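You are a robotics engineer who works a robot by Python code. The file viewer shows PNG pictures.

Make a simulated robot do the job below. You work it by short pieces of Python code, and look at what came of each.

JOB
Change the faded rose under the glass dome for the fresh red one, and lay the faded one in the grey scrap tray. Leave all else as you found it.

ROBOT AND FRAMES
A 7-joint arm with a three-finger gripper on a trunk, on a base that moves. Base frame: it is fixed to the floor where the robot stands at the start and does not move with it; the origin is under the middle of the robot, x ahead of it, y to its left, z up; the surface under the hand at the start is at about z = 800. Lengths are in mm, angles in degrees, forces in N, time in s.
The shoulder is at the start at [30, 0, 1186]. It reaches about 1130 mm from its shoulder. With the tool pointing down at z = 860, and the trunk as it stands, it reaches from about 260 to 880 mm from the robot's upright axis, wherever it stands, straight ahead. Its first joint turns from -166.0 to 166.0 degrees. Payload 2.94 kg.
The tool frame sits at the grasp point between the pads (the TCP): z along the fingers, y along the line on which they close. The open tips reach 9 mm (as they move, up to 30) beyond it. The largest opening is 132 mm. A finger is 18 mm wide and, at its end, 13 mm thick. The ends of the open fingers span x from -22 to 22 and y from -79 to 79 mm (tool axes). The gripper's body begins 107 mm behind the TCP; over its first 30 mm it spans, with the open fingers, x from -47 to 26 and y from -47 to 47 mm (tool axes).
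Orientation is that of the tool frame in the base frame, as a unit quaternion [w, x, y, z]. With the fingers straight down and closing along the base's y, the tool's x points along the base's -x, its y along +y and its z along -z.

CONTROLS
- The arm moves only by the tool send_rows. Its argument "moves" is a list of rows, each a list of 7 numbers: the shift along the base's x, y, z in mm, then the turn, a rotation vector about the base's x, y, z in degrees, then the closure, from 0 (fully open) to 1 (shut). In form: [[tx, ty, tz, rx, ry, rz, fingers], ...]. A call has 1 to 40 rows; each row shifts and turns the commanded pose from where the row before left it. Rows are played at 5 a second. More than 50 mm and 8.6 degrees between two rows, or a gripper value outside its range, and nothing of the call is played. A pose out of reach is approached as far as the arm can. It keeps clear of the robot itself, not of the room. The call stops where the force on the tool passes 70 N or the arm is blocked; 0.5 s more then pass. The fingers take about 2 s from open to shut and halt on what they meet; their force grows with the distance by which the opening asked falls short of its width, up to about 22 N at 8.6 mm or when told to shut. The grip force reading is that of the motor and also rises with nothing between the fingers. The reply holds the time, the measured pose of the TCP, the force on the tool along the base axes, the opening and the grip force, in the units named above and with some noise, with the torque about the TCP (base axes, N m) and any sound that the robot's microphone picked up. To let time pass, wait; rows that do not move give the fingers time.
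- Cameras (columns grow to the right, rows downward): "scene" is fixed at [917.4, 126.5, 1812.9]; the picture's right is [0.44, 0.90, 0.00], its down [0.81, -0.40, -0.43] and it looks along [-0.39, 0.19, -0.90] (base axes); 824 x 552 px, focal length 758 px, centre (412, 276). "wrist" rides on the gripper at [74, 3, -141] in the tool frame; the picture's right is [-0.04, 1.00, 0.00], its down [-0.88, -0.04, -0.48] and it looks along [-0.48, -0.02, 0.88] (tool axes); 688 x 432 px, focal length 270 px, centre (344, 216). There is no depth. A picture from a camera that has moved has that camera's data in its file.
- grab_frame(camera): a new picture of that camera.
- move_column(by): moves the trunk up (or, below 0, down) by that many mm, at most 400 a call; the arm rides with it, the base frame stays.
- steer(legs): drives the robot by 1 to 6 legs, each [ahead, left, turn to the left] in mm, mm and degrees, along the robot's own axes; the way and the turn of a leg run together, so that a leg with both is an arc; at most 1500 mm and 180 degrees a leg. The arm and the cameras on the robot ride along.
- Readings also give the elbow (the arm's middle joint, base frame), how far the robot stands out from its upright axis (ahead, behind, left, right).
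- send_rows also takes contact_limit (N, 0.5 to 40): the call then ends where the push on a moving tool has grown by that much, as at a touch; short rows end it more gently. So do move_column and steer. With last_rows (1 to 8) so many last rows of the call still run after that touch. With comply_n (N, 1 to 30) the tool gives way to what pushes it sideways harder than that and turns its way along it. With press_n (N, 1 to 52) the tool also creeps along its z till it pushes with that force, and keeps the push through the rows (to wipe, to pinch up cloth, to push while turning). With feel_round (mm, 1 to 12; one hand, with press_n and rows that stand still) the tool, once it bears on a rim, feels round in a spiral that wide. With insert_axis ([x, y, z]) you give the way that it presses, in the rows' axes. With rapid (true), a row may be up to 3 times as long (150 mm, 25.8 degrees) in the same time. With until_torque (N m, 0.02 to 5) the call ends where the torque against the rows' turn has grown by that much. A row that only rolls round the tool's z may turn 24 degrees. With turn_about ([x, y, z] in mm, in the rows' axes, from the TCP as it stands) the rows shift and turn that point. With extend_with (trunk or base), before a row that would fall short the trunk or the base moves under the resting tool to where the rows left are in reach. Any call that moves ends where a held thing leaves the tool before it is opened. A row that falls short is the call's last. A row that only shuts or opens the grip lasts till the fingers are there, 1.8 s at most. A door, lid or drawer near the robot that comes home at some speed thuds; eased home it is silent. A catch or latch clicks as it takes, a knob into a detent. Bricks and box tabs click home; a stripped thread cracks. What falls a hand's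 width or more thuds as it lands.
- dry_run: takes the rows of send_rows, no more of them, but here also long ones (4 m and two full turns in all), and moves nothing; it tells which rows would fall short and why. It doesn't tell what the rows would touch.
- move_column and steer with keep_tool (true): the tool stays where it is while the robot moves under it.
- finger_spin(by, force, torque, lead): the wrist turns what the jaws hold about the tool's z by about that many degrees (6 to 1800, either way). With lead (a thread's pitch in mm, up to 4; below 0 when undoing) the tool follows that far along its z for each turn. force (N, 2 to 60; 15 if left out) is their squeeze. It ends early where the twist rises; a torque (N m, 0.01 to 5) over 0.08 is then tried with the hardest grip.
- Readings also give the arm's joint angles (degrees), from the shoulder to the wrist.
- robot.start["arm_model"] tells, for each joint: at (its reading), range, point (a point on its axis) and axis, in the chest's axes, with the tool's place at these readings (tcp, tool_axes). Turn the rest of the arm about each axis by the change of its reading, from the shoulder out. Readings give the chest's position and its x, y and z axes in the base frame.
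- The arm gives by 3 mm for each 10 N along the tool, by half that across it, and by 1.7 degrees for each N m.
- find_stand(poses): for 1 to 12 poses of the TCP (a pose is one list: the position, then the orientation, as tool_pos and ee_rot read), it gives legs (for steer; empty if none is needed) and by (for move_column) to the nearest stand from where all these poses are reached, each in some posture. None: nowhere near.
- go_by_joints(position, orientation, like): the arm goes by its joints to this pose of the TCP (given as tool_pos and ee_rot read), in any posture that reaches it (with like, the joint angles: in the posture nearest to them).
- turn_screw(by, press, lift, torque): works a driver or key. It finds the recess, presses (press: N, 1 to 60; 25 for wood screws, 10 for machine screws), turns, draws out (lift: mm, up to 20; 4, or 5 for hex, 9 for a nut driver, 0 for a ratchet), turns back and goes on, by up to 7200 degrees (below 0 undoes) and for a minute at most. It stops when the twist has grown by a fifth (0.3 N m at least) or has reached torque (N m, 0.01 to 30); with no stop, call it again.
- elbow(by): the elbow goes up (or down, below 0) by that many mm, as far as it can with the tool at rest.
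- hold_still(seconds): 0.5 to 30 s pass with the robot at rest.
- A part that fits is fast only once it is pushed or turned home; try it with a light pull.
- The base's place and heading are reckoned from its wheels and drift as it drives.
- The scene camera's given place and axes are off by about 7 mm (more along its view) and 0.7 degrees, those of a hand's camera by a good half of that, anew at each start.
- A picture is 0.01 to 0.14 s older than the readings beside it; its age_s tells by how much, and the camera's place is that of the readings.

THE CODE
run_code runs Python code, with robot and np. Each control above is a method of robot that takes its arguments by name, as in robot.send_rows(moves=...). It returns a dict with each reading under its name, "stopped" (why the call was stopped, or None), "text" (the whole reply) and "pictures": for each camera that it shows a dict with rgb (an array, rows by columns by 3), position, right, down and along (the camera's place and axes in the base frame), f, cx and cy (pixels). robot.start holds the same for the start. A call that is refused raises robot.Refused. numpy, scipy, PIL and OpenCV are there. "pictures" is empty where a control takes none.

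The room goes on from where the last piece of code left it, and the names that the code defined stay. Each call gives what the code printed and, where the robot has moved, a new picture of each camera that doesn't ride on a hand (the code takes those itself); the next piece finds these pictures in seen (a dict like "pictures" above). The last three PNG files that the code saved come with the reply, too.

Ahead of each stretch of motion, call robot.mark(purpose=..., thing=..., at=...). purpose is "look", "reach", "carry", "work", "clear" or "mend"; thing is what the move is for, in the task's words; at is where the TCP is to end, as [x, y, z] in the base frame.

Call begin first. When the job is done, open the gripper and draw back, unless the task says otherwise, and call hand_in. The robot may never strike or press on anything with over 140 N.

Request:
begin()

```text
The code runs in /workdir/runs/start0.
time_s: 0.0
tool_pos: [497.1, -38.1, 1094.2]
ee_rot: [0.0, 0.001, 1.0, 0.0]
wrist_force: [-0.3, -0.6, 1.4]
moment: [0.02, 0.04, 0.0]
gripper_width: 132.0
gripper_force: 0.1
joint angles: [4.7, 0.4, 22.2, 108.6, 0.0, 48.6, -4.7]
elbow: [156.6, -11.1, 1598.1]
trunk travel left (down, up): [-250.0, 290.0]
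robot x, y, heading: [-0.6, 0.2, -0.1]
stands out: [552.0, 270.0, 308.0, 270.0]
chest position: [3.4, 0.1, 1190.8]
chest axes: [[1.0, 0.0, -0.0035], [0.0, 1.0, -0.0007], [0.0035, 0.0007, 1.0]]
at 0 s; pictures: scene
```

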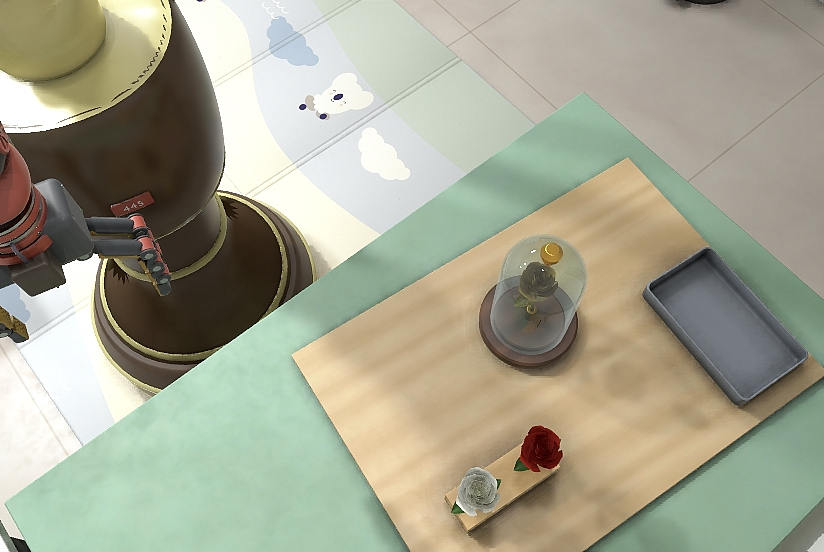

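```python
from PIL import Image
import cv2
print(robot.start.keys())
for k,v in robot.start.items():
    if k not in('pictures',): print(k,v)
s=robot.start['pictures']['scene']
print({k:v for k,v in s.items() if k!='rgb'})
def crop(p,box,sc,name):
    im=Image.fromarray(p['rgb']).crop(box)
    im=im.resize((int(im.width*sc),int(im.height*sc)),Image.LANCZOS); im.save(name)
crop(s,(460,215,620,385),6,'a.png')
crop(s,(420,400,590,552),6,'b.png')
r=robot.grab_frame(camera='wrist')
print(r.keys())
w=r['pictures']['wrist']
print({k:v for k,v in w.items() if k!='rgb'})
crop(w,(0,0,688,432),2,'c.png')
```

```text
dict_keys(['stopped', 'text', 'time_s', 'tool_pos', 'ee_rot', 'wrist_force', 'moment', 'gripper_width', 'gripper_force', 'joint angles', 'elbow', 'trunk travel left (down, up)', 'robot x, y, heading', 'stands out', 'chest position', 'chest axes', 'pictures', 'arm_model'])
stopped None
text time_s: 0.0
tool_pos: [497.1, -38.1, 1094.2]
ee_rot: [0.0, 0.001, 1.0, 0.0]
wrist_force: [-0.3, -0.6, 1.4]
moment: [0.02, 0.04, 0.0]
gripper_width: 132.0
gripper_force: 0.1
joint angles: [4.7, 0.4, 22.2, 108.6, 0.0, 48.6, -4.7]
elbow: [156.6, -11.1, 1598.1]
trunk travel left (down, up): [-250.0, 290.0]
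robot x, y, heading: [-0.6, 0.2, -0.1]
stands out: [552.0, 270.0, 308.0, 270.0]
chest position: [3.4, 0.1, 1190.8]
chest axes: [[1.0, 0.0, -0.0035], [0.0, 1.0, -0.0007], [0.0035, 0.0007, 1.0]]
time_s 0.0
tool_pos [497.1, -38.1, 1094.2]
ee_rot [0.0, 0.001, 1.0, 0.0]
wrist_force [-0.3, -0.6, 1.4]
moment [0.02, 0.04, 0.0]
gripper_width 132.0
gripper_force 0.1
joint angles [4.7, 0.4, 22.2, 108.6, 0.0, 48.6, -4.7]
elbow [156.6, -11.1, 1598.1]
trunk travel left (down, up) [-250.0, 290.0]
robot x, y, heading [-0.6, 0.2, -0.1]
stands out [552.0, 270.0, 308.0, 270.0]
chest position [3.4, 0.1, 1190.8]
chest axes [[1.0, 0.0, -0.0035], [0.0, 1.0, -0.0007], [0.0035, 0.0007, 1.0]]
arm_model {'at': [4.74, 0.43, 22.24, 108.61, 0.01, 48.57, -4.75], 'range': [[-164.0, 164.0], [-84.0, 118.0], [-26.0, 95.0], [2.0, 147.0], [-164.0, 164.0], [-115.0, 115.0], [-172.0, 172.0]], 'point': [[26.4, -0.7, -182.8], [25.8, -0.9, -4.8], [26.7, -1.2, 218.8], [150.1, -11.6, 409.5], [276.6, -22.0, 354.0], [487.5, -39.3, 169.6], [487.9, -39.2, 99.6]], 'axis': [[0.0035, 0.0007, -1.0], [0.0825, 0.9966, 0.001], [0.0825, 0.9966, 0.001], [0.0825, 0.9966, 0.001], [0.7512, -0.0616, -0.6572], [0.0827, 0.9966, 0.0012], [0.0061, 0.0007, -1.0]], 'slides': [False, False, False, False, False, False, False], 'tcp': [489.1, -39.1, -98.4], 'tool_axes': [[-1.0, -0.0001, -0.0061], [-0.0001, 1.0, 0.0007], [0.0061, 0.0007, -1.0]]}
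{'position': array([ 917.4,  126.5, 1812.9]), 'right': array([0.4401, 0.898 , 0.    ]), 'down': array([ 0.8088, -0.3964, -0.4344]), 'along': array([-0.3901,  0.1912, -0.9007]), 'f': 758.3, 'cx': 412.0, 'cy': 276.0, 'age_s': 0.021}
dict_keys(['stopped', 'text', 'taken', 'pictures'])
{'position': array([ 422. ,  -34.1, 1236.1]), 'right': array([ 4.270e-02,  9.991e-01, -8.000e-04]), 'down': array([ 0.8797, -0.0372,  0.4741]), 'along': array([ 0.4736, -0.021 , -0.8805]), 'f': 270.0, 'cx': 344.0, 'cy': 216.0, 'age_s': 0.019}
at 0 s; pictures: a.png, b.png, c.png
```

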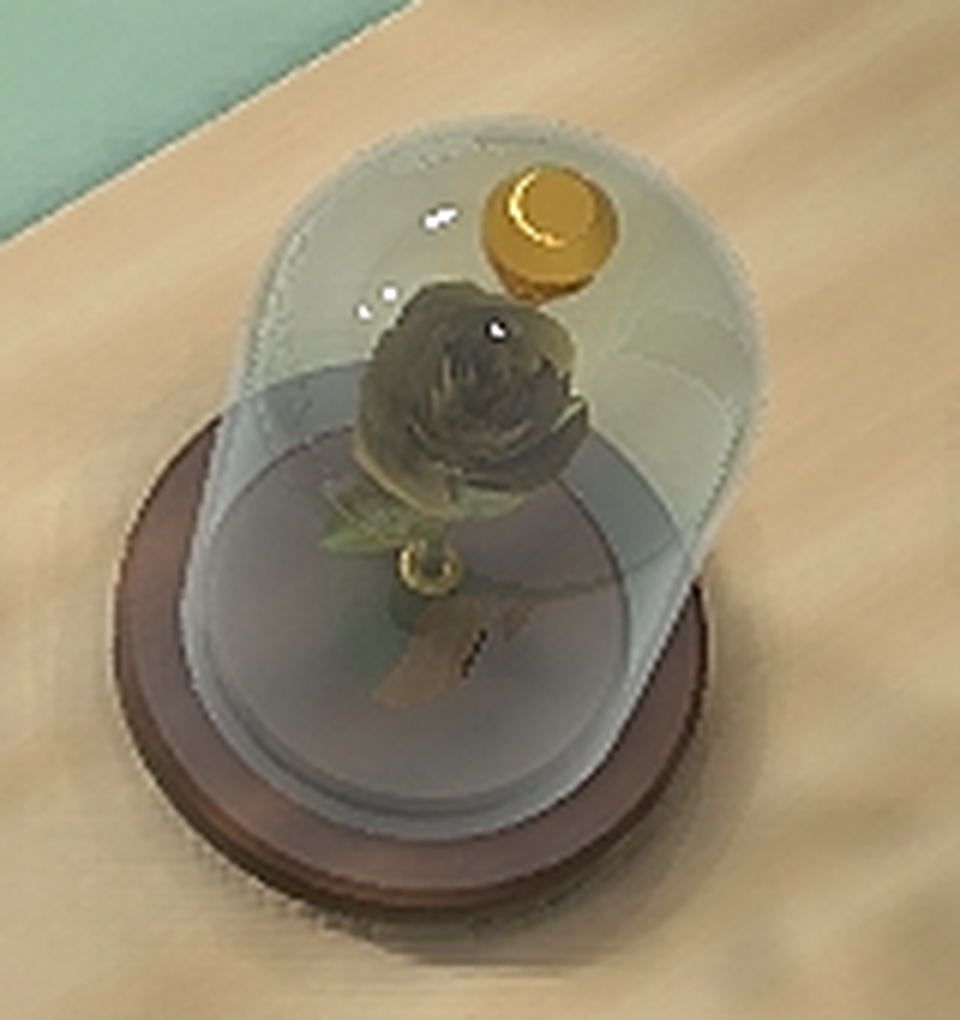

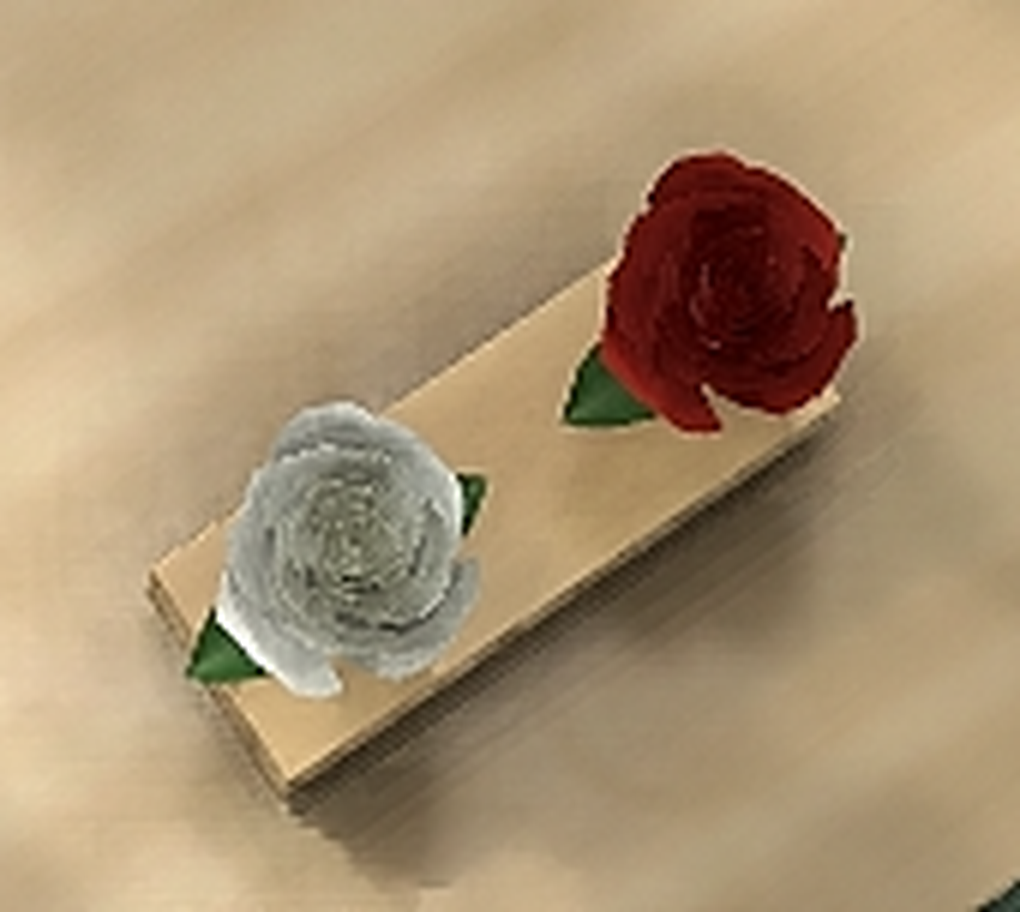

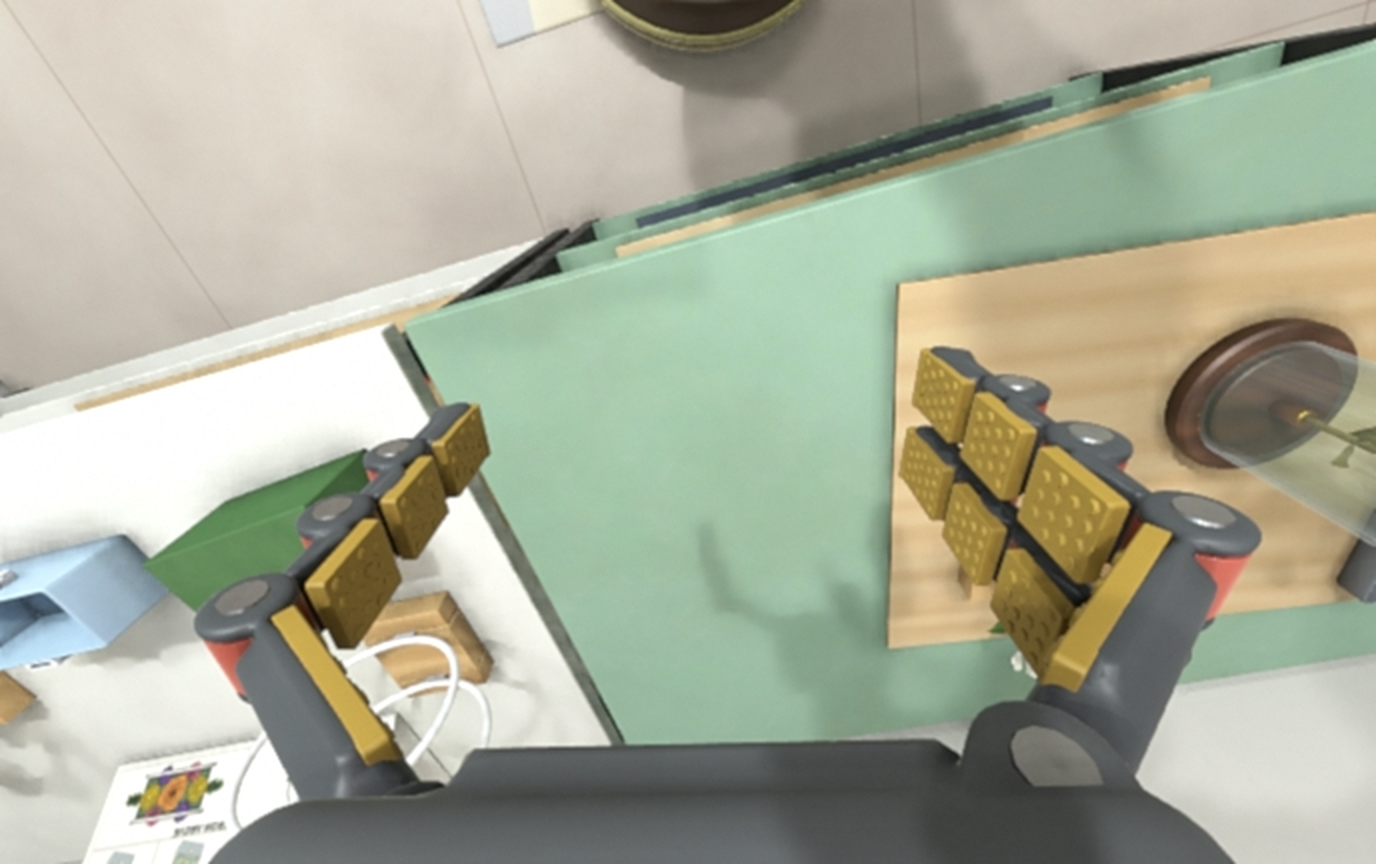

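```python
def ray(p,u,v):
    d=np.array(p['along'])+(u-p['cx'])/p['f']*np.array(p['right'])+(v-p['cy'])/p['f']*np.array(p['down'])
    return np.array(p['position'],float),d/np.linalg.norm(d)
def atz(p,u,v,z):
    o,d=ray(p,u,v); return o+d*(z-o[2])/d[2]
def proj(p,X):
    X=np.asarray(X,float)-p['position']; z=X@p['along']
    return np.stack([p['cx']+p['f']*(X@p['right'])/z,p['cy']+p['f']*(X@p['down'])/z],-1)
def tri(*obs):
    A=np.zeros((3,3));b=np.zeros(3);R=[]
    for p,u,v in obs:
        o,d=ray(p,u,v);M=np.eye(3)-np.outer(d,d);A+=M;b+=M@o;R.append((o,M))
    X=np.linalg.solve(A,b)
    return X,[round(float(np.linalg.norm(M@(X-o))),1) for o,M in R]
np.set_printoptions(precision=1,suppress=True)
s0=s;w0=w
print('board corner',tri((s,292,355),(w,450,141.5)))
print('tube top',tri((s,531.5,309.5),(w,652,208)))
print('table corner',tri((s,5,502),(w,203,161)))
for n,u,v in [('bc1',292,355),('bc2',628,157),('tray1',643,291),('tray2',708,247),('tray3',808,355),('tray4',741,405),('blk1',445,497),('blk2',468,532),('blk3',560,466),('base',528.5,320),('tab',585,92),('tab2',5,502)]:
    print(n,atz(s,u,v,805),atz(s,u,v,825))
for z in (900,950,1000,1020,1040): print(z,'knob',atz(s,552,251,z),'rose',atz(s,539,280,z),'red',atz(s,541,448,z),'white',atz(s,478,490,z))
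crop(w,(560,140,688,320),6,'a.png')
crop(s,(620,220,824,420),5,'b.png')
```

```text
board corner (array([523.4, 130.3, 812.8]), [5.2, 5.2])
tube top (array([627.9, 447.4, 858.4]), [8.0, 8.0])
table corner (array([ 541.6, -271.3,  806.4]), [1.6, 1.6])
bc1 [517.3 134.8 805. ] [525.3 134.6 825. ]
bc2 [443.2 743.  805. ] [452.6 730.7 825. ]
tray1 [651.3 633.  805. ] [656.6 622.9 825. ]
tray2 [633.3 761.4 805. ] [638.9 748.8 825. ]
tray3 [836.4 785.9 805. ] [838.  772.8 825. ]
tray4 [853.7 657.4 805. ] [855.  646.9 825. ]
blk1 [784.7 239.1 805. ] [787.4 236.9 825. ]
blk2 [836.  245.5 805. ] [837.6 243.2 825. ]
blk3 [816.  393.2 805. ] [818.  387.9 825. ]
base [617.4 459.8 805. ] [623.4 453.2 825. ]
tab [301.5 750.4 805. ] [313.8 738.  825. ]
tab2 [ 540.5 -273.6  805. ] [ 547.9 -265.6  825. ]
900 knob [571.8 507.6 900. ] rose [601.8 469.7 900. ] red [797.  358.6 900. ] white [807.2 267.  900. ]
950 knob [590.8 486.8 950. ] rose [619.1 450.9 950. ] red [803.6 345.9 950. ] white [813.2 259.3 950. ]
1000 knob [ 609.7  465.9 1000. ] rose [ 636.4  432.1 1000. ] red [ 810.2  333.2 1000. ] white [ 819.3  251.6 1000. ]
1020 knob [ 617.3  457.5 1020. ] rose [ 643.3  424.6 1020. ] red [ 812.8  328.1 1020. ] white [ 821.7  248.5 1020. ]
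1040 knob [ 624.8  449.2 1040. ] rose [ 650.2  417.1 1040. ] red [ 815.5  323.  1040. ] white [ 824.1  245.5 1040. ]
at 0 s; pictures: a.png, b.png
```

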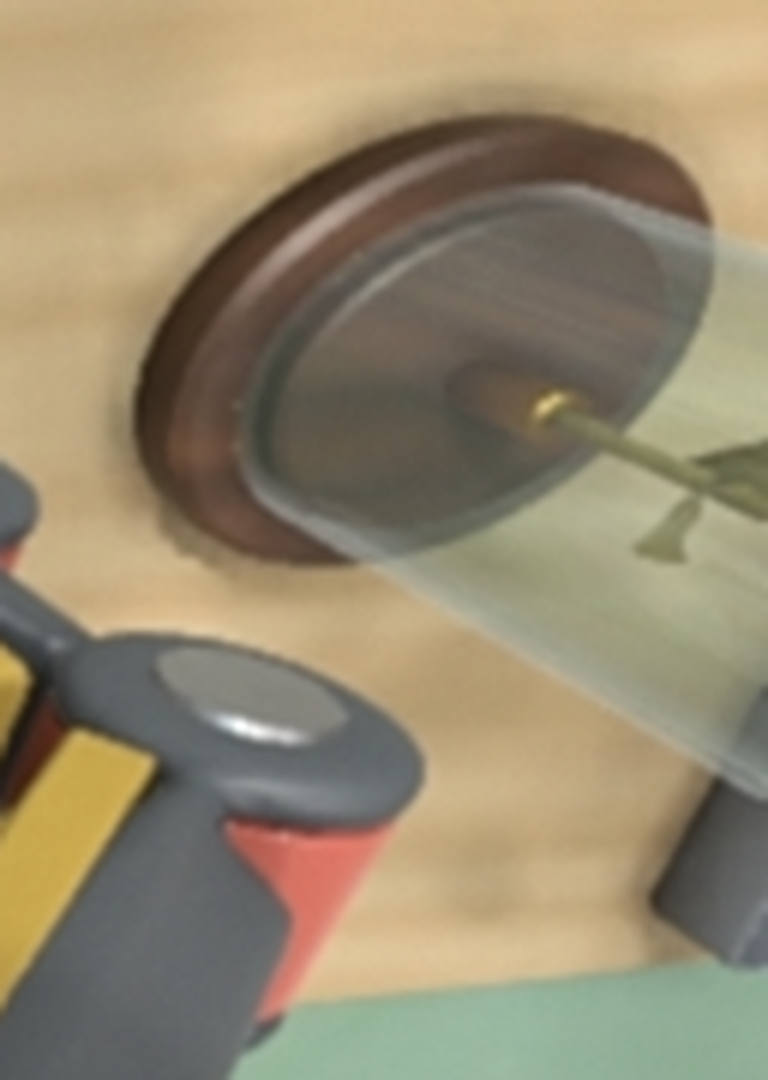

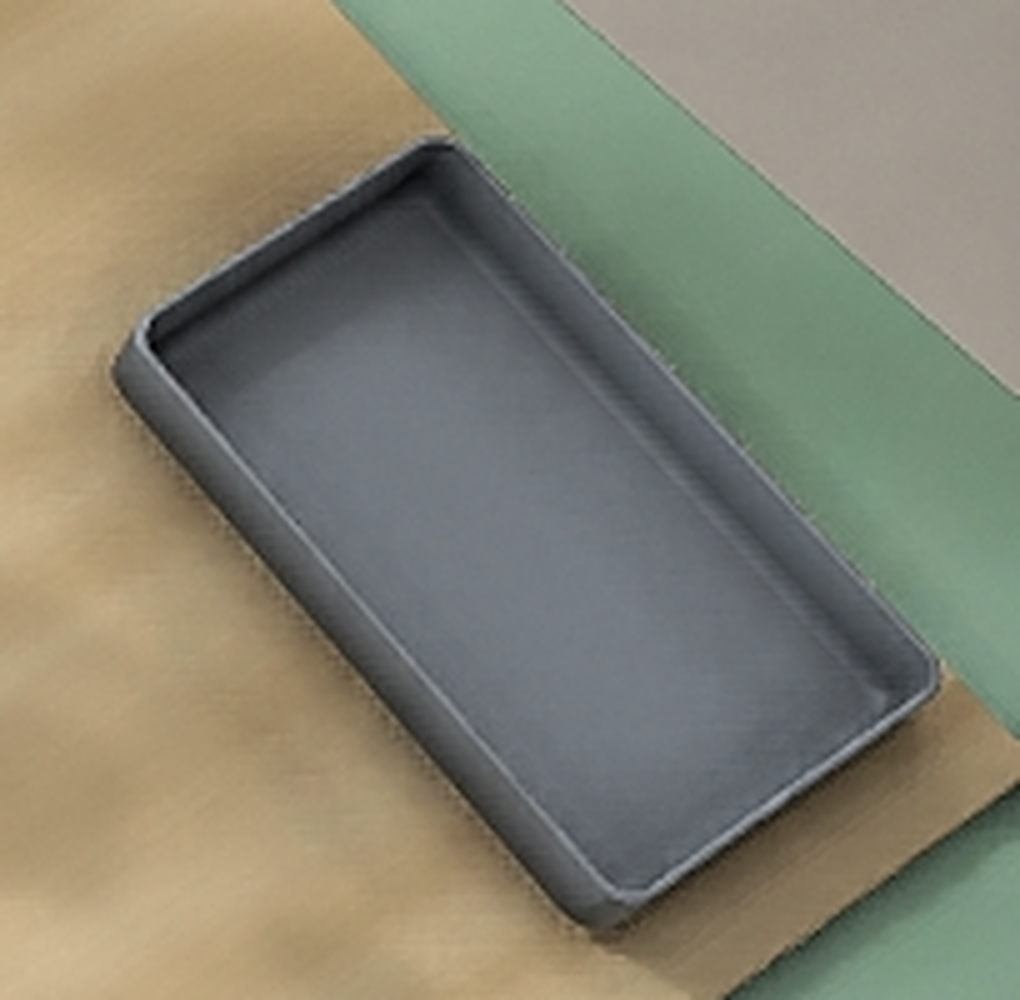

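```python
from scipy.spatial.transform import Rotation as Rot, Slerp
R0=np.diag([-1.,1,-1])
def ori(az,alpha,roll=0):
    # alpha: fingers' angle below the horizontal (90 = straight down)
    return Rot.from_euler('z',az,degrees=True)*Rot.from_euler('y',-(90-alpha),degrees=True)*Rot.from_matrix(R0)*Rot.from_euler('z',roll,degrees=True)
def q2r(q): return Rot.from_quat([q[1],q[2],q[3],q[0]])
def r2q(R):
    q=R.as_quat(); return [float(q[3]),float(q[0]),float(q[1]),float(q[2])]
def longrows(p,R,wps,g=0):
    rows=[]
    for P,Q in wps:
        P=np.array(P,float)
        rows.append([*(P-p).tolist(),*np.degrees((Q*R.inv()).as_rotvec()).tolist(),g]);p=P;R=Q
    return rows
p0=np.array(robot.start['tool_pos']);Rs=q2r(robot.start['ee_rot'])
W=[((622,453,1030),ori(0,90)),((622,453,1220),ori(0,90)),((590,215,1220),ori(0,90)),((590,215,1010),ori(0,90)),
   ((500,453,1000),ori(0,30)),((622,453,890),ori(0,18)),((622,453,980),ori(0,18)),((720,700,900),ori(7,98)),((720,700,830),ori(7,98)),((720,700,930),ori(7,90)),((700,350,920),ori(0,18)),((803,350,880),ori(0,18))]
print(robot.find_stand(poses=[[*P,*r2q(Q)] for P,Q in W])['text'])
for b in [(0,420),(0,300)]:
    r=robot.dry_run(moves=longrows(p0,Rs,[(np.array(P)-[b[0],b[1],0],Q) for P,Q in W]))
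    print(b,r['text'])
```

```text
legs: [[150.0, 225.0, 0.0]]
by: 100.0
(0, 420) would fall short: row 5, 6, 7, 8, 9, 10, 11 (row 5: joint 3 at its end (1 is at the shoulder); short by 64.0 mm and 16.0 degrees; another posture of the arm reaches the last pose; with extend_with the robot looks for a place from which the rows are in reach)
(0, 300) would fall short: row 11, 12 (row 11: joint 3, 5, 7 at its end (1 is at the shoulder); short by 29.0 mm and 6.0 degrees; another posture of the arm reaches the last pose; with extend_with the robot looks for a place from which the rows are in reach)
at 0 s; pictures: scene
```

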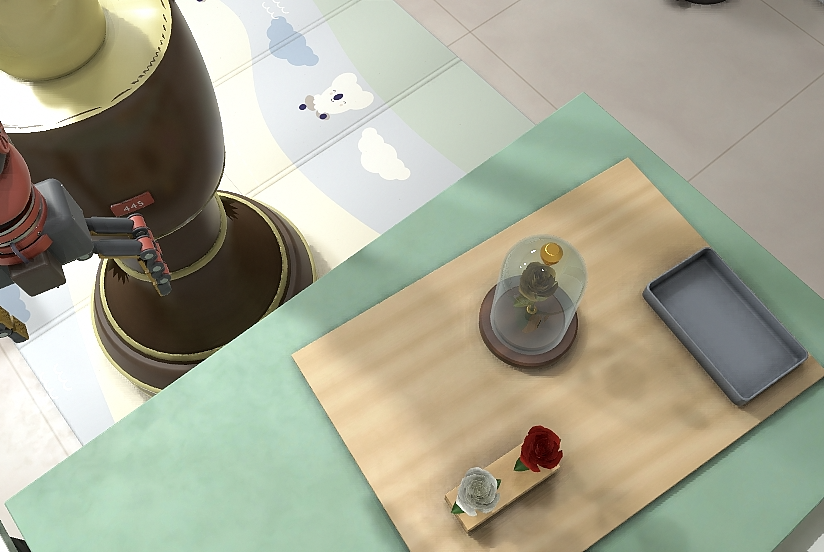

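```python
am=robot.start['arm_model']
AT=np.array(am['at']);PT=np.array(am['point']);AX=np.array(am['axis']);AX/=np.linalg.norm(AX,axis=1)[:,None];RG=np.array(am['range'])
def fk(q,chest=np.array([3.4,0.1,1190.8]),CA=np.array(robot.start['chest axes']).T):
    R=np.eye(3);t=np.zeros(3);pts=[]
    for i in range(7):
        pts.append(R@PT[i]+t)
        Ri=Rot.from_rotvec(AX[i]*np.radians(q[i]-AT[i])).as_matrix()
        t=R@(PT[i]-Ri@PT[i])+t;R=R@Ri
    p=R@np.array(am['tcp'])+t;T=R@np.array(am['tool_axes']).T
    return chest+CA@p,Rot.from_matrix(CA@T),np.array([chest+CA@x for x in pts])
from scipy.optimize import least_squares
def ik(P,Q,chest,q0):
    mid=RG.mean(1);half=(RG[:,1]-RG[:,0])/2
    def f(q):
        p,R,_=fk(q,chest)
        return np.r_[p-P,np.degrees((R*Q.inv()).as_rotvec())*5,0.5*((q-mid)/half)**3]
    r=least_squares(f,q0,bounds=(RG[:,0],RG[:,1]))
    return r.x,np.linalg.norm(r.fun[:6])
print(fk(AT)[0])
for b in [(0,420,0),(-50,450,0),(-50,450,-100),(0,330,0),(0,330,-100),(-50,450,100)]:
    ch=np.array([3.4+b[0],0.1+b[1],1190.8+b[2]]);print(b)
    for P,al in [((622,453,1220),90),((590,215,1010),90),((540,453,915),18),((622,453,890),18),((622,453,980),18),((720,700,830),98),((803,350,880),18)]:
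        az=np.degrees(np.arctan2(P[1]-ch[1],P[0]-ch[0]-26))
        q,e=ik(np.array(P,float),ori(az,al),ch,np.array([-az,10,30,100,0,40 if al>60 else -50,0]))
        print('   ',P,al,q,round(e,1))
```

```text
[ 492.2  -39.1 1090.7]
(0, 420, 0)
    (622, 453, 1220) 90 [-3.3 13.5 13.3 82.4 -0.  70.8  0.1] 0.0
    (590, 215, 1010) 90 [20.  22.1 20.7 90.2 -0.  47.   0.1] 0.0
    (540, 453, 915) 18 [ -3.9  10.1  67.7 109.3   0.2 -79.1   0. ] 0.0
    (622, 453, 890) 18 [ -3.3  19.5  62.6  98.5   0.1 -72.6   0. ] 0.0
    (622, 453, 980) 18 [ -3.3   3.7  61.7 105.9   0.2 -63.2  -0. ] 0.0
    (720, 700, 830) 98 [-22.1  61.7  15.   49.2   0.   62.2   0. ] 0.0
    (803, 350, 880) 18 [  5.1  33.7  53.7  73.7   0.1 -53.2  -0. ] 0.0
(-50, 450, 0)
    (622, 453, 1220) 90 [-0.3 20.5 12.2 73.1 -0.  74.1  0.1] 0.0
    (590, 215, 1010) 90 [21.  29.5 18.4 80.3 -0.  51.9  0.1] 0.0
    (540, 453, 915) 18 [ -0.5  13.   64.4 104.4   0.2 -73.9   0. ] 0.0
    (622, 453, 890) 18 [ -0.4  22.6  59.8  93.    0.1 -67.3  -0. ] 0.0
    (622, 453, 980) 18 [ -0.4   8.6  58.4 100.1   0.1 -59.1  -0. ] 0.0
    (720, 700, 830) 98 [-18.7  70.7   8.7  39.7   0.   68.9   0. ] 0.0
    (803, 350, 880) 18 [  6.8  38.4  51.6  64.9   0.1 -47.   -0.1] 0.0
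(-50, 450, -100)
    (622, 453, 1220) 90 [-0.3 21.3  8.6 63.  -0.  87.1  0.1] 0.0
    (590, 215, 1010) 90 [21.  24.7 15.4 77.6 -0.  62.3  0.1] 0.0
    (540, 453, 915) 18 [ -0.5  -6.7  63.8 111.6   0.2 -60.7  -0. ] 0.0
    (622, 453, 890) 18 [ -0.4   7.   58.3 100.7   0.1 -58.   -0. ] 0.0
    (622, 453, 980) 18 [ -0.4  -6.7  57.3 103.9   0.2 -46.6  -0.1] 0.0
    (720, 700, 830) 98 [-18.7  62.9   8.2  42.3   0.   74.6   0.1] 0.0
    (803, 350, 880) 18 [  6.8  27.1  49.3  73.    0.1 -41.4  -0.1] 0.0
(0, 330, 0)
    (622, 453, 1220) 90 [-11.8  15.2  13.   80.2  -0.   71.6   0.1] 0.0
    (590, 215, 1010) 90 [11.5 18.2 23.4 93.  -0.  45.4  0.1] 0.0
    (540, 453, 915) 18 [-13.7  10.9  66.8 108.    0.2 -77.6   0. ] 0.0
    (622, 453, 890) 18 [-11.8  20.2  61.9  97.2   0.1 -71.4  -0. ] 0.0
    (622, 453, 980) 18 [-11.8   4.9  60.9 104.5   0.1 -62.3  -0. ] 0.0
    (720, 700, 830) 98 [-28.2  71.3   8.3  39.1   0.   69.3   0. ] 0.0
    (803, 350, 880) 18 [ -1.6  33.5  53.9  74.1   0.1 -53.5  -0. ] 0.0
(0, 330, -100)
    (622, 453, 1220) 90 [-11.8  15.3   9.6  70.7  -0.   84.4   0.1] 0.0
    (590, 215, 1010) 90 [11.5 13.7 17.9 92.  -0.  56.4  0.1] 0.0
    (540, 453, 915) 18 [-13.7 -11.1  66.2 115.7   0.2 -62.9  -0. ] 0.0
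    (622, 453, 890) 18 [-11.8   3.1  60.8 105.1   0.1 -61.   -0. ] 0.0
    (622, 453, 980) 18 [-11.8 -12.2  60.  108.4   0.2 -48.2  -0.1] 0.0
    (720, 700, 830) 98 [-28.2  63.4   7.8  41.8   0.   75.    0. ] 0.0
    (803, 350, 880) 18 [ -1.6  21.5  51.4  82.2   0.1 -47.1  -0.1] 0.0
(-50, 450, 100)
    (622, 453, 1220) 90 [-0.3 22.8 15.4 79.3 -0.  62.5  0.1] 0.0
    (590, 215, 1010) 90 [21.  36.1 21.2 79.7 -0.  42.9  0.1] 0.0
    (540, 453, 915) 18 [ -0.5  30.9  65.4  93.1   0.2 -81.4   0. ] 0.0
    (622, 453, 890) 18 [ -0.4  37.8  61.4  81.5   0.1 -72.7   0. ] 0.0
    (622, 453, 980) 18 [ -0.4  24.1  60.   92.    0.1 -68.   -0. ] 0.0
    (720, 700, 830) 98 [-18.7  82.9   5.8  33.    0.   66.3   0. ] 0.0
    (803, 350, 880) 18 [  6.8  51.6  52.4  54.1   0.1 -50.1  -0. ] 0.0
at 0 s; pictures: none, as the robot has not moved
```

```python
def azr(P,b): return float(np.degrees(np.arctan2(P[1]-b[1],P[0]-b[0]-30)))
for b in [(0,400),(-30,420)]:
    L=[((622,453,1030),90),((622,453,1220),90),((590,215,1220),90),((590,215,1010),90),((590,215,1080),90),((530,400,1040),50),((530,450,920),18),((622,453,890),18),((622,453,980),18),((700,640,950),70),((720,700,830),98),((720,700,930),90),((700,500,1000),50),((720,355,920),18),((803,350,880),18)]
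    r=robot.dry_run(moves=longrows(p0,Rs,[(np.array(P)-[b[0],b[1],0],ori(azr(P,b),al)) for P,al in L]))
    print(b,r['text'])
```

```text
(0, 400) would fall short: row 10, 11, 12, 13, 14 (row 10: the arm can't take that pose from this posture; short by 45.0 mm and 12.0 degrees; another posture of the arm reaches the last pose; with extend_with the robot looks for a place from which the rows are in reach)
(-30, 420) would fall short: row 10, 11, 12, 13, 14, 15 (row 10: the arm can't take that pose from this posture; short by 48.0 mm and 13.0 degrees; another posture of the arm reaches the last pose; with extend_with the robot looks for a place from which the rows are in reach)
at 0 s; pictures: scene
```

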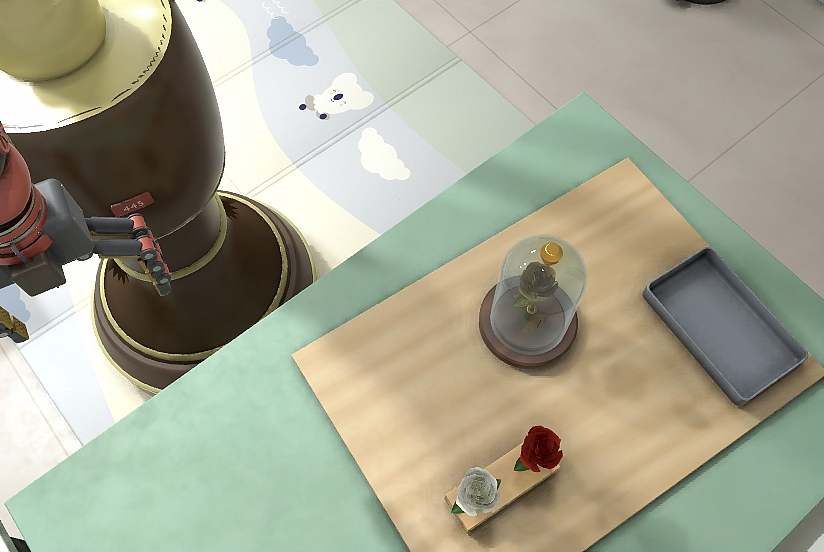

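```python
def test(L,b):
    wps=[]
    for P,al,n in L:
        P=np.array(P,float)
        if wps:
            for t in np.arange(1,n+1)/n:
                X=Pp+(P-Pp)*t; wps.append((X-[b[0],b[1],0],ori(azr(X,b),ap+(al-ap)*t)))
        else: wps.append((P-[b[0],b[1],0],ori(azr(P,b),al)))
        Pp,ap=P,al
    r=robot.dry_run(moves=longrows(p0,Rs,wps)); print(len(wps),r['text'])
b=(0,400)
test([((590,215,1080),90,1),((530,400,1040),50,6),((530,450,920),18,4),((622,453,890),18,1),((622,453,980),18,1),((700,640,950),70,8),((720,700,830),98,2),((720,700,930),90,1),((700,500,1000),50,6),((720,355,920),18,6),((803,350,880),18,1)],b)
test([((590,215,1080),90,1),((530,400,1040),50,6),((530,450,920),18,4),((622,453,890),18,1),((622,453,980),18,1),((700,640,950),70,16),((720,700,830),98,2)],b)
```

```text
37 every row is in reach
31 every row is in reach
at 0 s; pictures: scene
```

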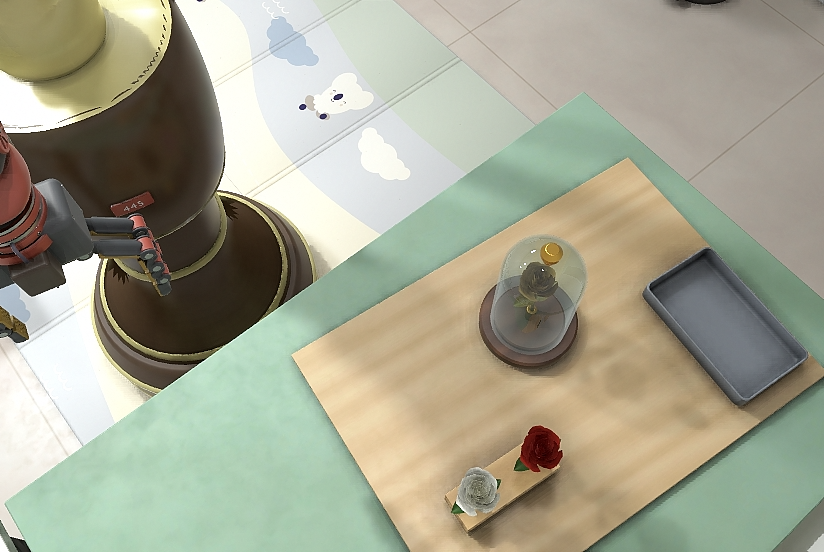

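```python
robot.mark(purpose='reach',thing='glass dome',at=[497,362,1094])
r=robot.steer(legs=[[0,400,0]])
print(r['text']);last=r
w1=robot.grab_frame(camera='wrist')['pictures']['wrist']
crop(w1,(0,0,688,432),2,'c.png')
```

```text
time_s: 3.1
tool_pos: [492.6, 369.8, 1095.2]
ee_rot: [-0.001, -0.001, 1.0, -0.002]
wrist_force: [0.1, 0.0, 0.3]
moment: [-0.01, -0.02, -0.01]
gripper_width: 132.0
gripper_force: 0.2
joint angles: [7.5, -1.3, 22.2, 110.0, 1.2, 48.5, -8.3]
elbow: [137.3, 391.4, 1604.8]
trunk travel left (down, up): [-250.0, 290.0]
robot x, y, heading: [0.6, 403.7, 0.0]
stands out: [554.0, 270.0, 338.0, 269.0]
chest position: [12.3, 427.3, 1189.1]
chest axes: [[0.9999, 0.0007, -0.0133], [-0.001, 0.9998, -0.0181], [0.0133, 0.0181, 0.9997]]
at 3 s; pictures: scene, c.png
```

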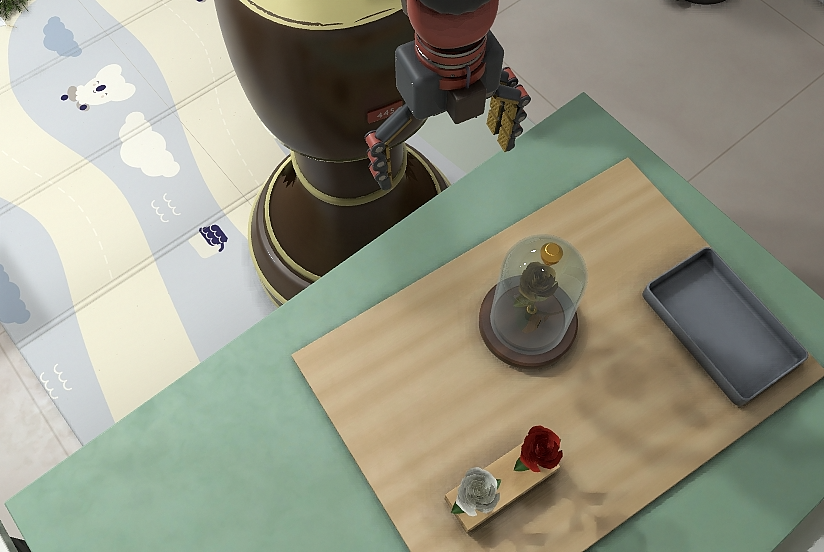

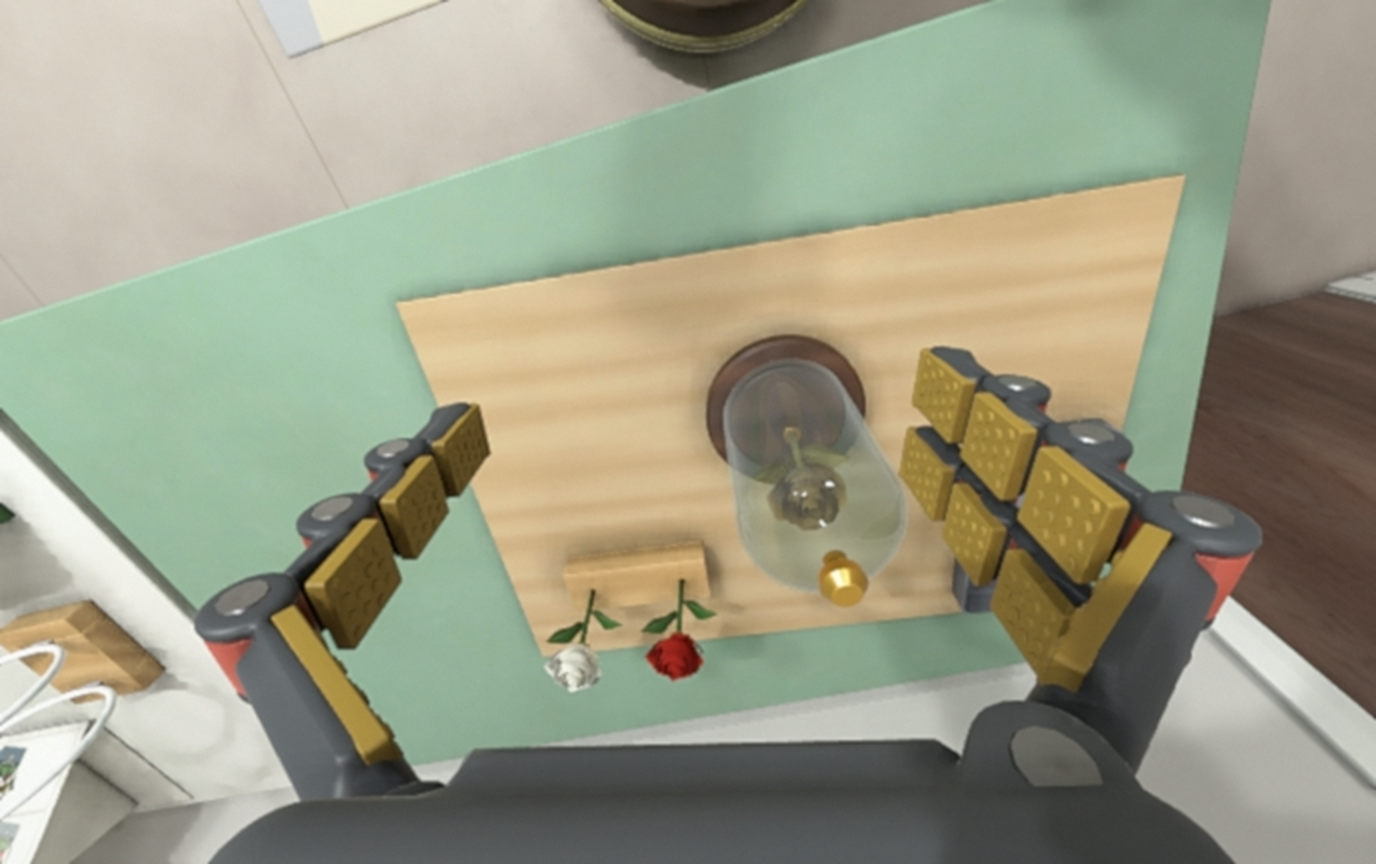

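```python
s1=seen['scene']
print({k:v for k,v in w1.items() if k!='rgb'})
crop(w1,(340,155,470,315),7,'a.png')
crop(w1,(260,260,370,355),10,'b.png')
crop(s1,(350,0,550,200),5,'c.png')
```

```text
{'position': array([ 419.3,  374.4, 1236.3]), 'right': array([ 0.,  1., -0.]), 'down': array([ 0.9, -0. ,  0.5]), 'along': array([ 0.5, -0. , -0.9]), 'f': 270.0, 'cx': 344.0, 'cy': 216.0, 'age_s': 0.023}
at 3 s; pictures: a.png, b.png, c.png
```

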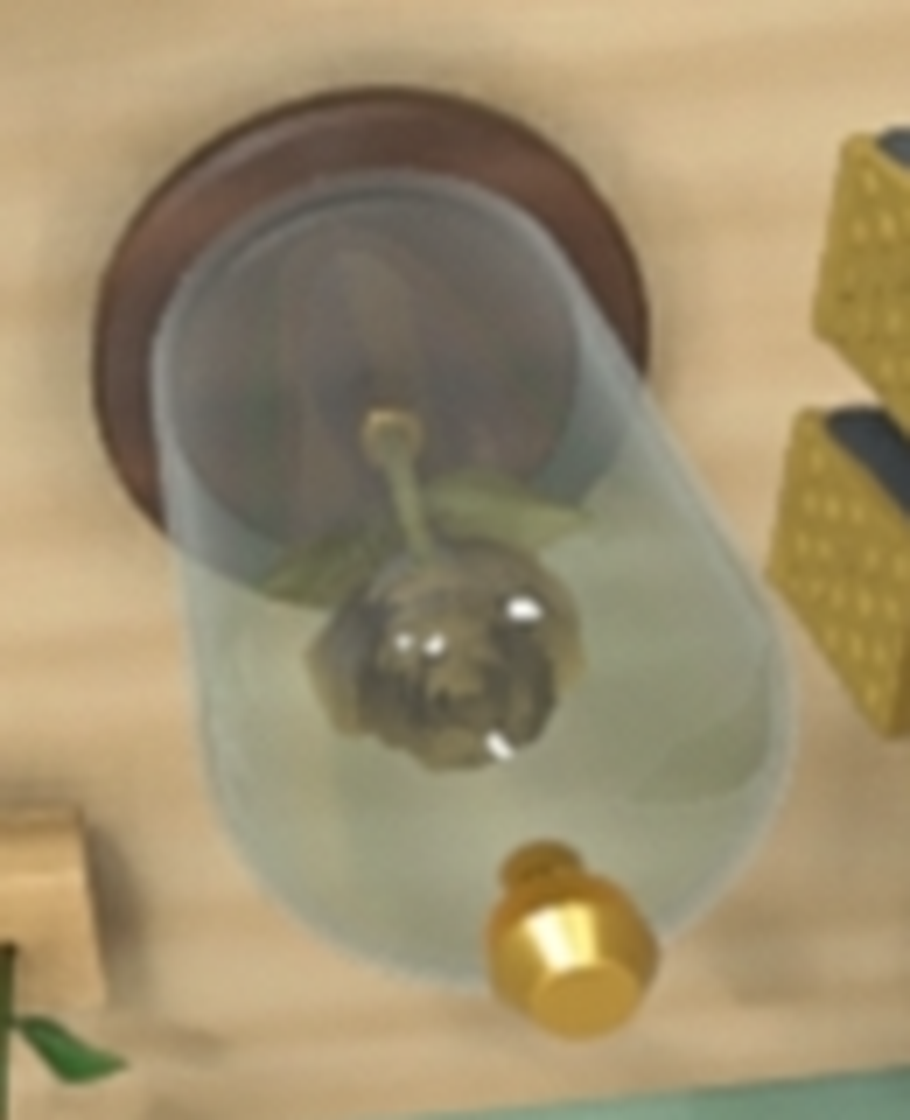

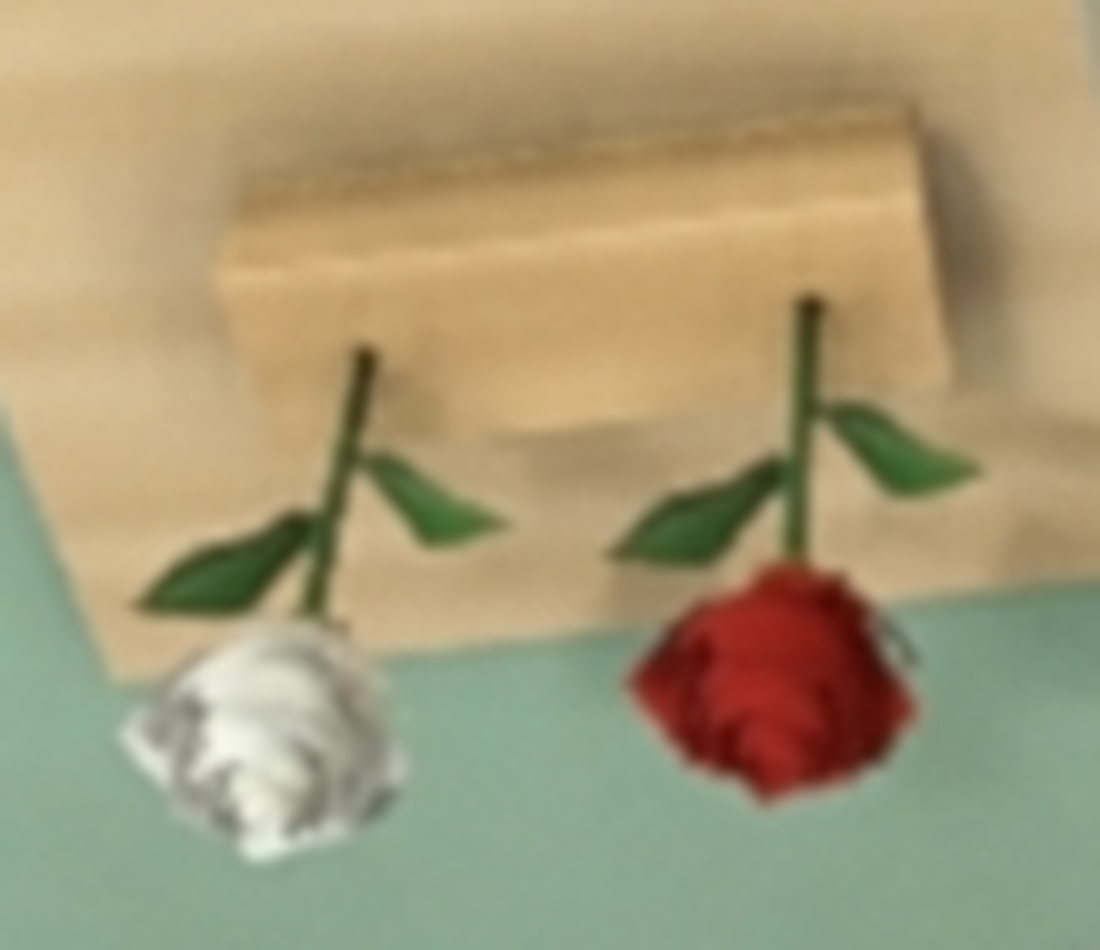

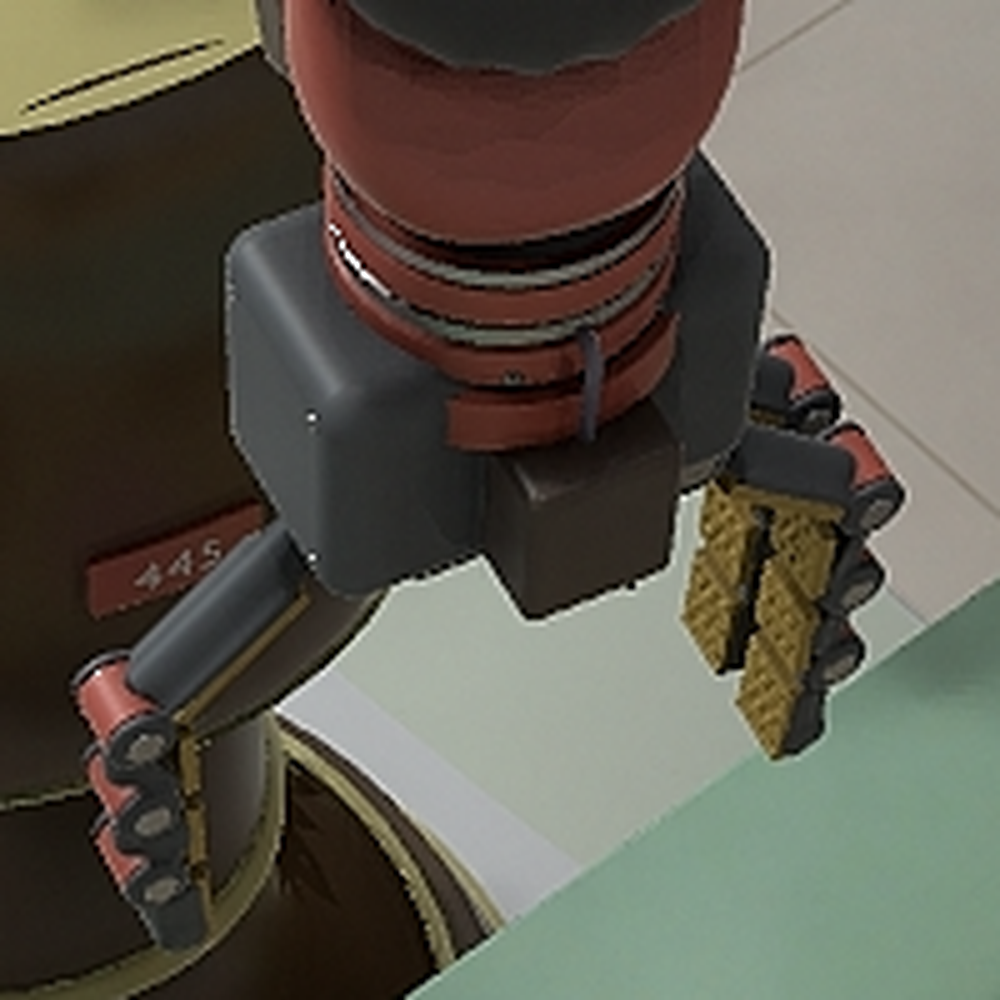

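```python
from PIL import ImageDraw
def mont(items,name,h=12,sc=12,cols=5):
    n=len(items);rows=(n+cols-1)//cols;S=2*h*sc
    M=Image.new('RGB',(cols*(S+4),rows*(S+4)))
    for i,(lab,p,u,v) in enumerate(items):
        im=Image.fromarray(p['rgb']).transform((S,S),Image.EXTENT,(u-h,v-h,u+h,v+h),Image.BICUBIC)
        d=ImageDraw.Draw(im);c=S/2
        for a,b_ in((6,22),(-22,-6)):
            d.line([c+a,c,c+b_,c],fill=(255,0,255));d.line([c,c+a,c,c+b_],fill=(255,0,255))
        d.text((3,3),f'{lab} {u:.1f},{v:.1f}',fill=(0,0,255))
        M.paste(im,((i%cols)*(S+4),(i//cols)*(S+4)))
    M.save(name)
PIC={'s':s0,'w0':w0,'w1':w1}
OBS={'bc1':{'s':(292,355),'w0':(450,141.5),'w1':(198.5,151)},
'bc2':{'s':(628,157),'w1':(592.5,88)},
'bc4':{'w0':(444.5,324),'w1':(271.3,328.3)},
'tube':{'s':(531.7,309.5),'w0':(652.3,208),'w1':(396,216.7)},
'knob':{'s':(552.5,248.8),'w1':(423.1,298.3)},
'rl':{'s':(513.8,470.3),'w1':(321,315.5)},
'wl':{'s':(451.2,512.8),'w1':(273.5,320.5),'w0':(495,315.5)},
'wr':{'s':(501,479.5),'w1':(311,312.3)},
'b1':{'s':(445,495.8),'w1':(282.2,287.5)},
'b3':{'s':(560,466.3),'w1':(355,298.5)},
'tc':{'s':(5,502),'w0':(203,161)}}
mont([(k+' '+c,PIC[c],*uv) for k,o in OBS.items() for c,uv in o.items()],'a.png',h=10,sc=12,cols=5)
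```

```text
at 3 s; pictures: a.png
```

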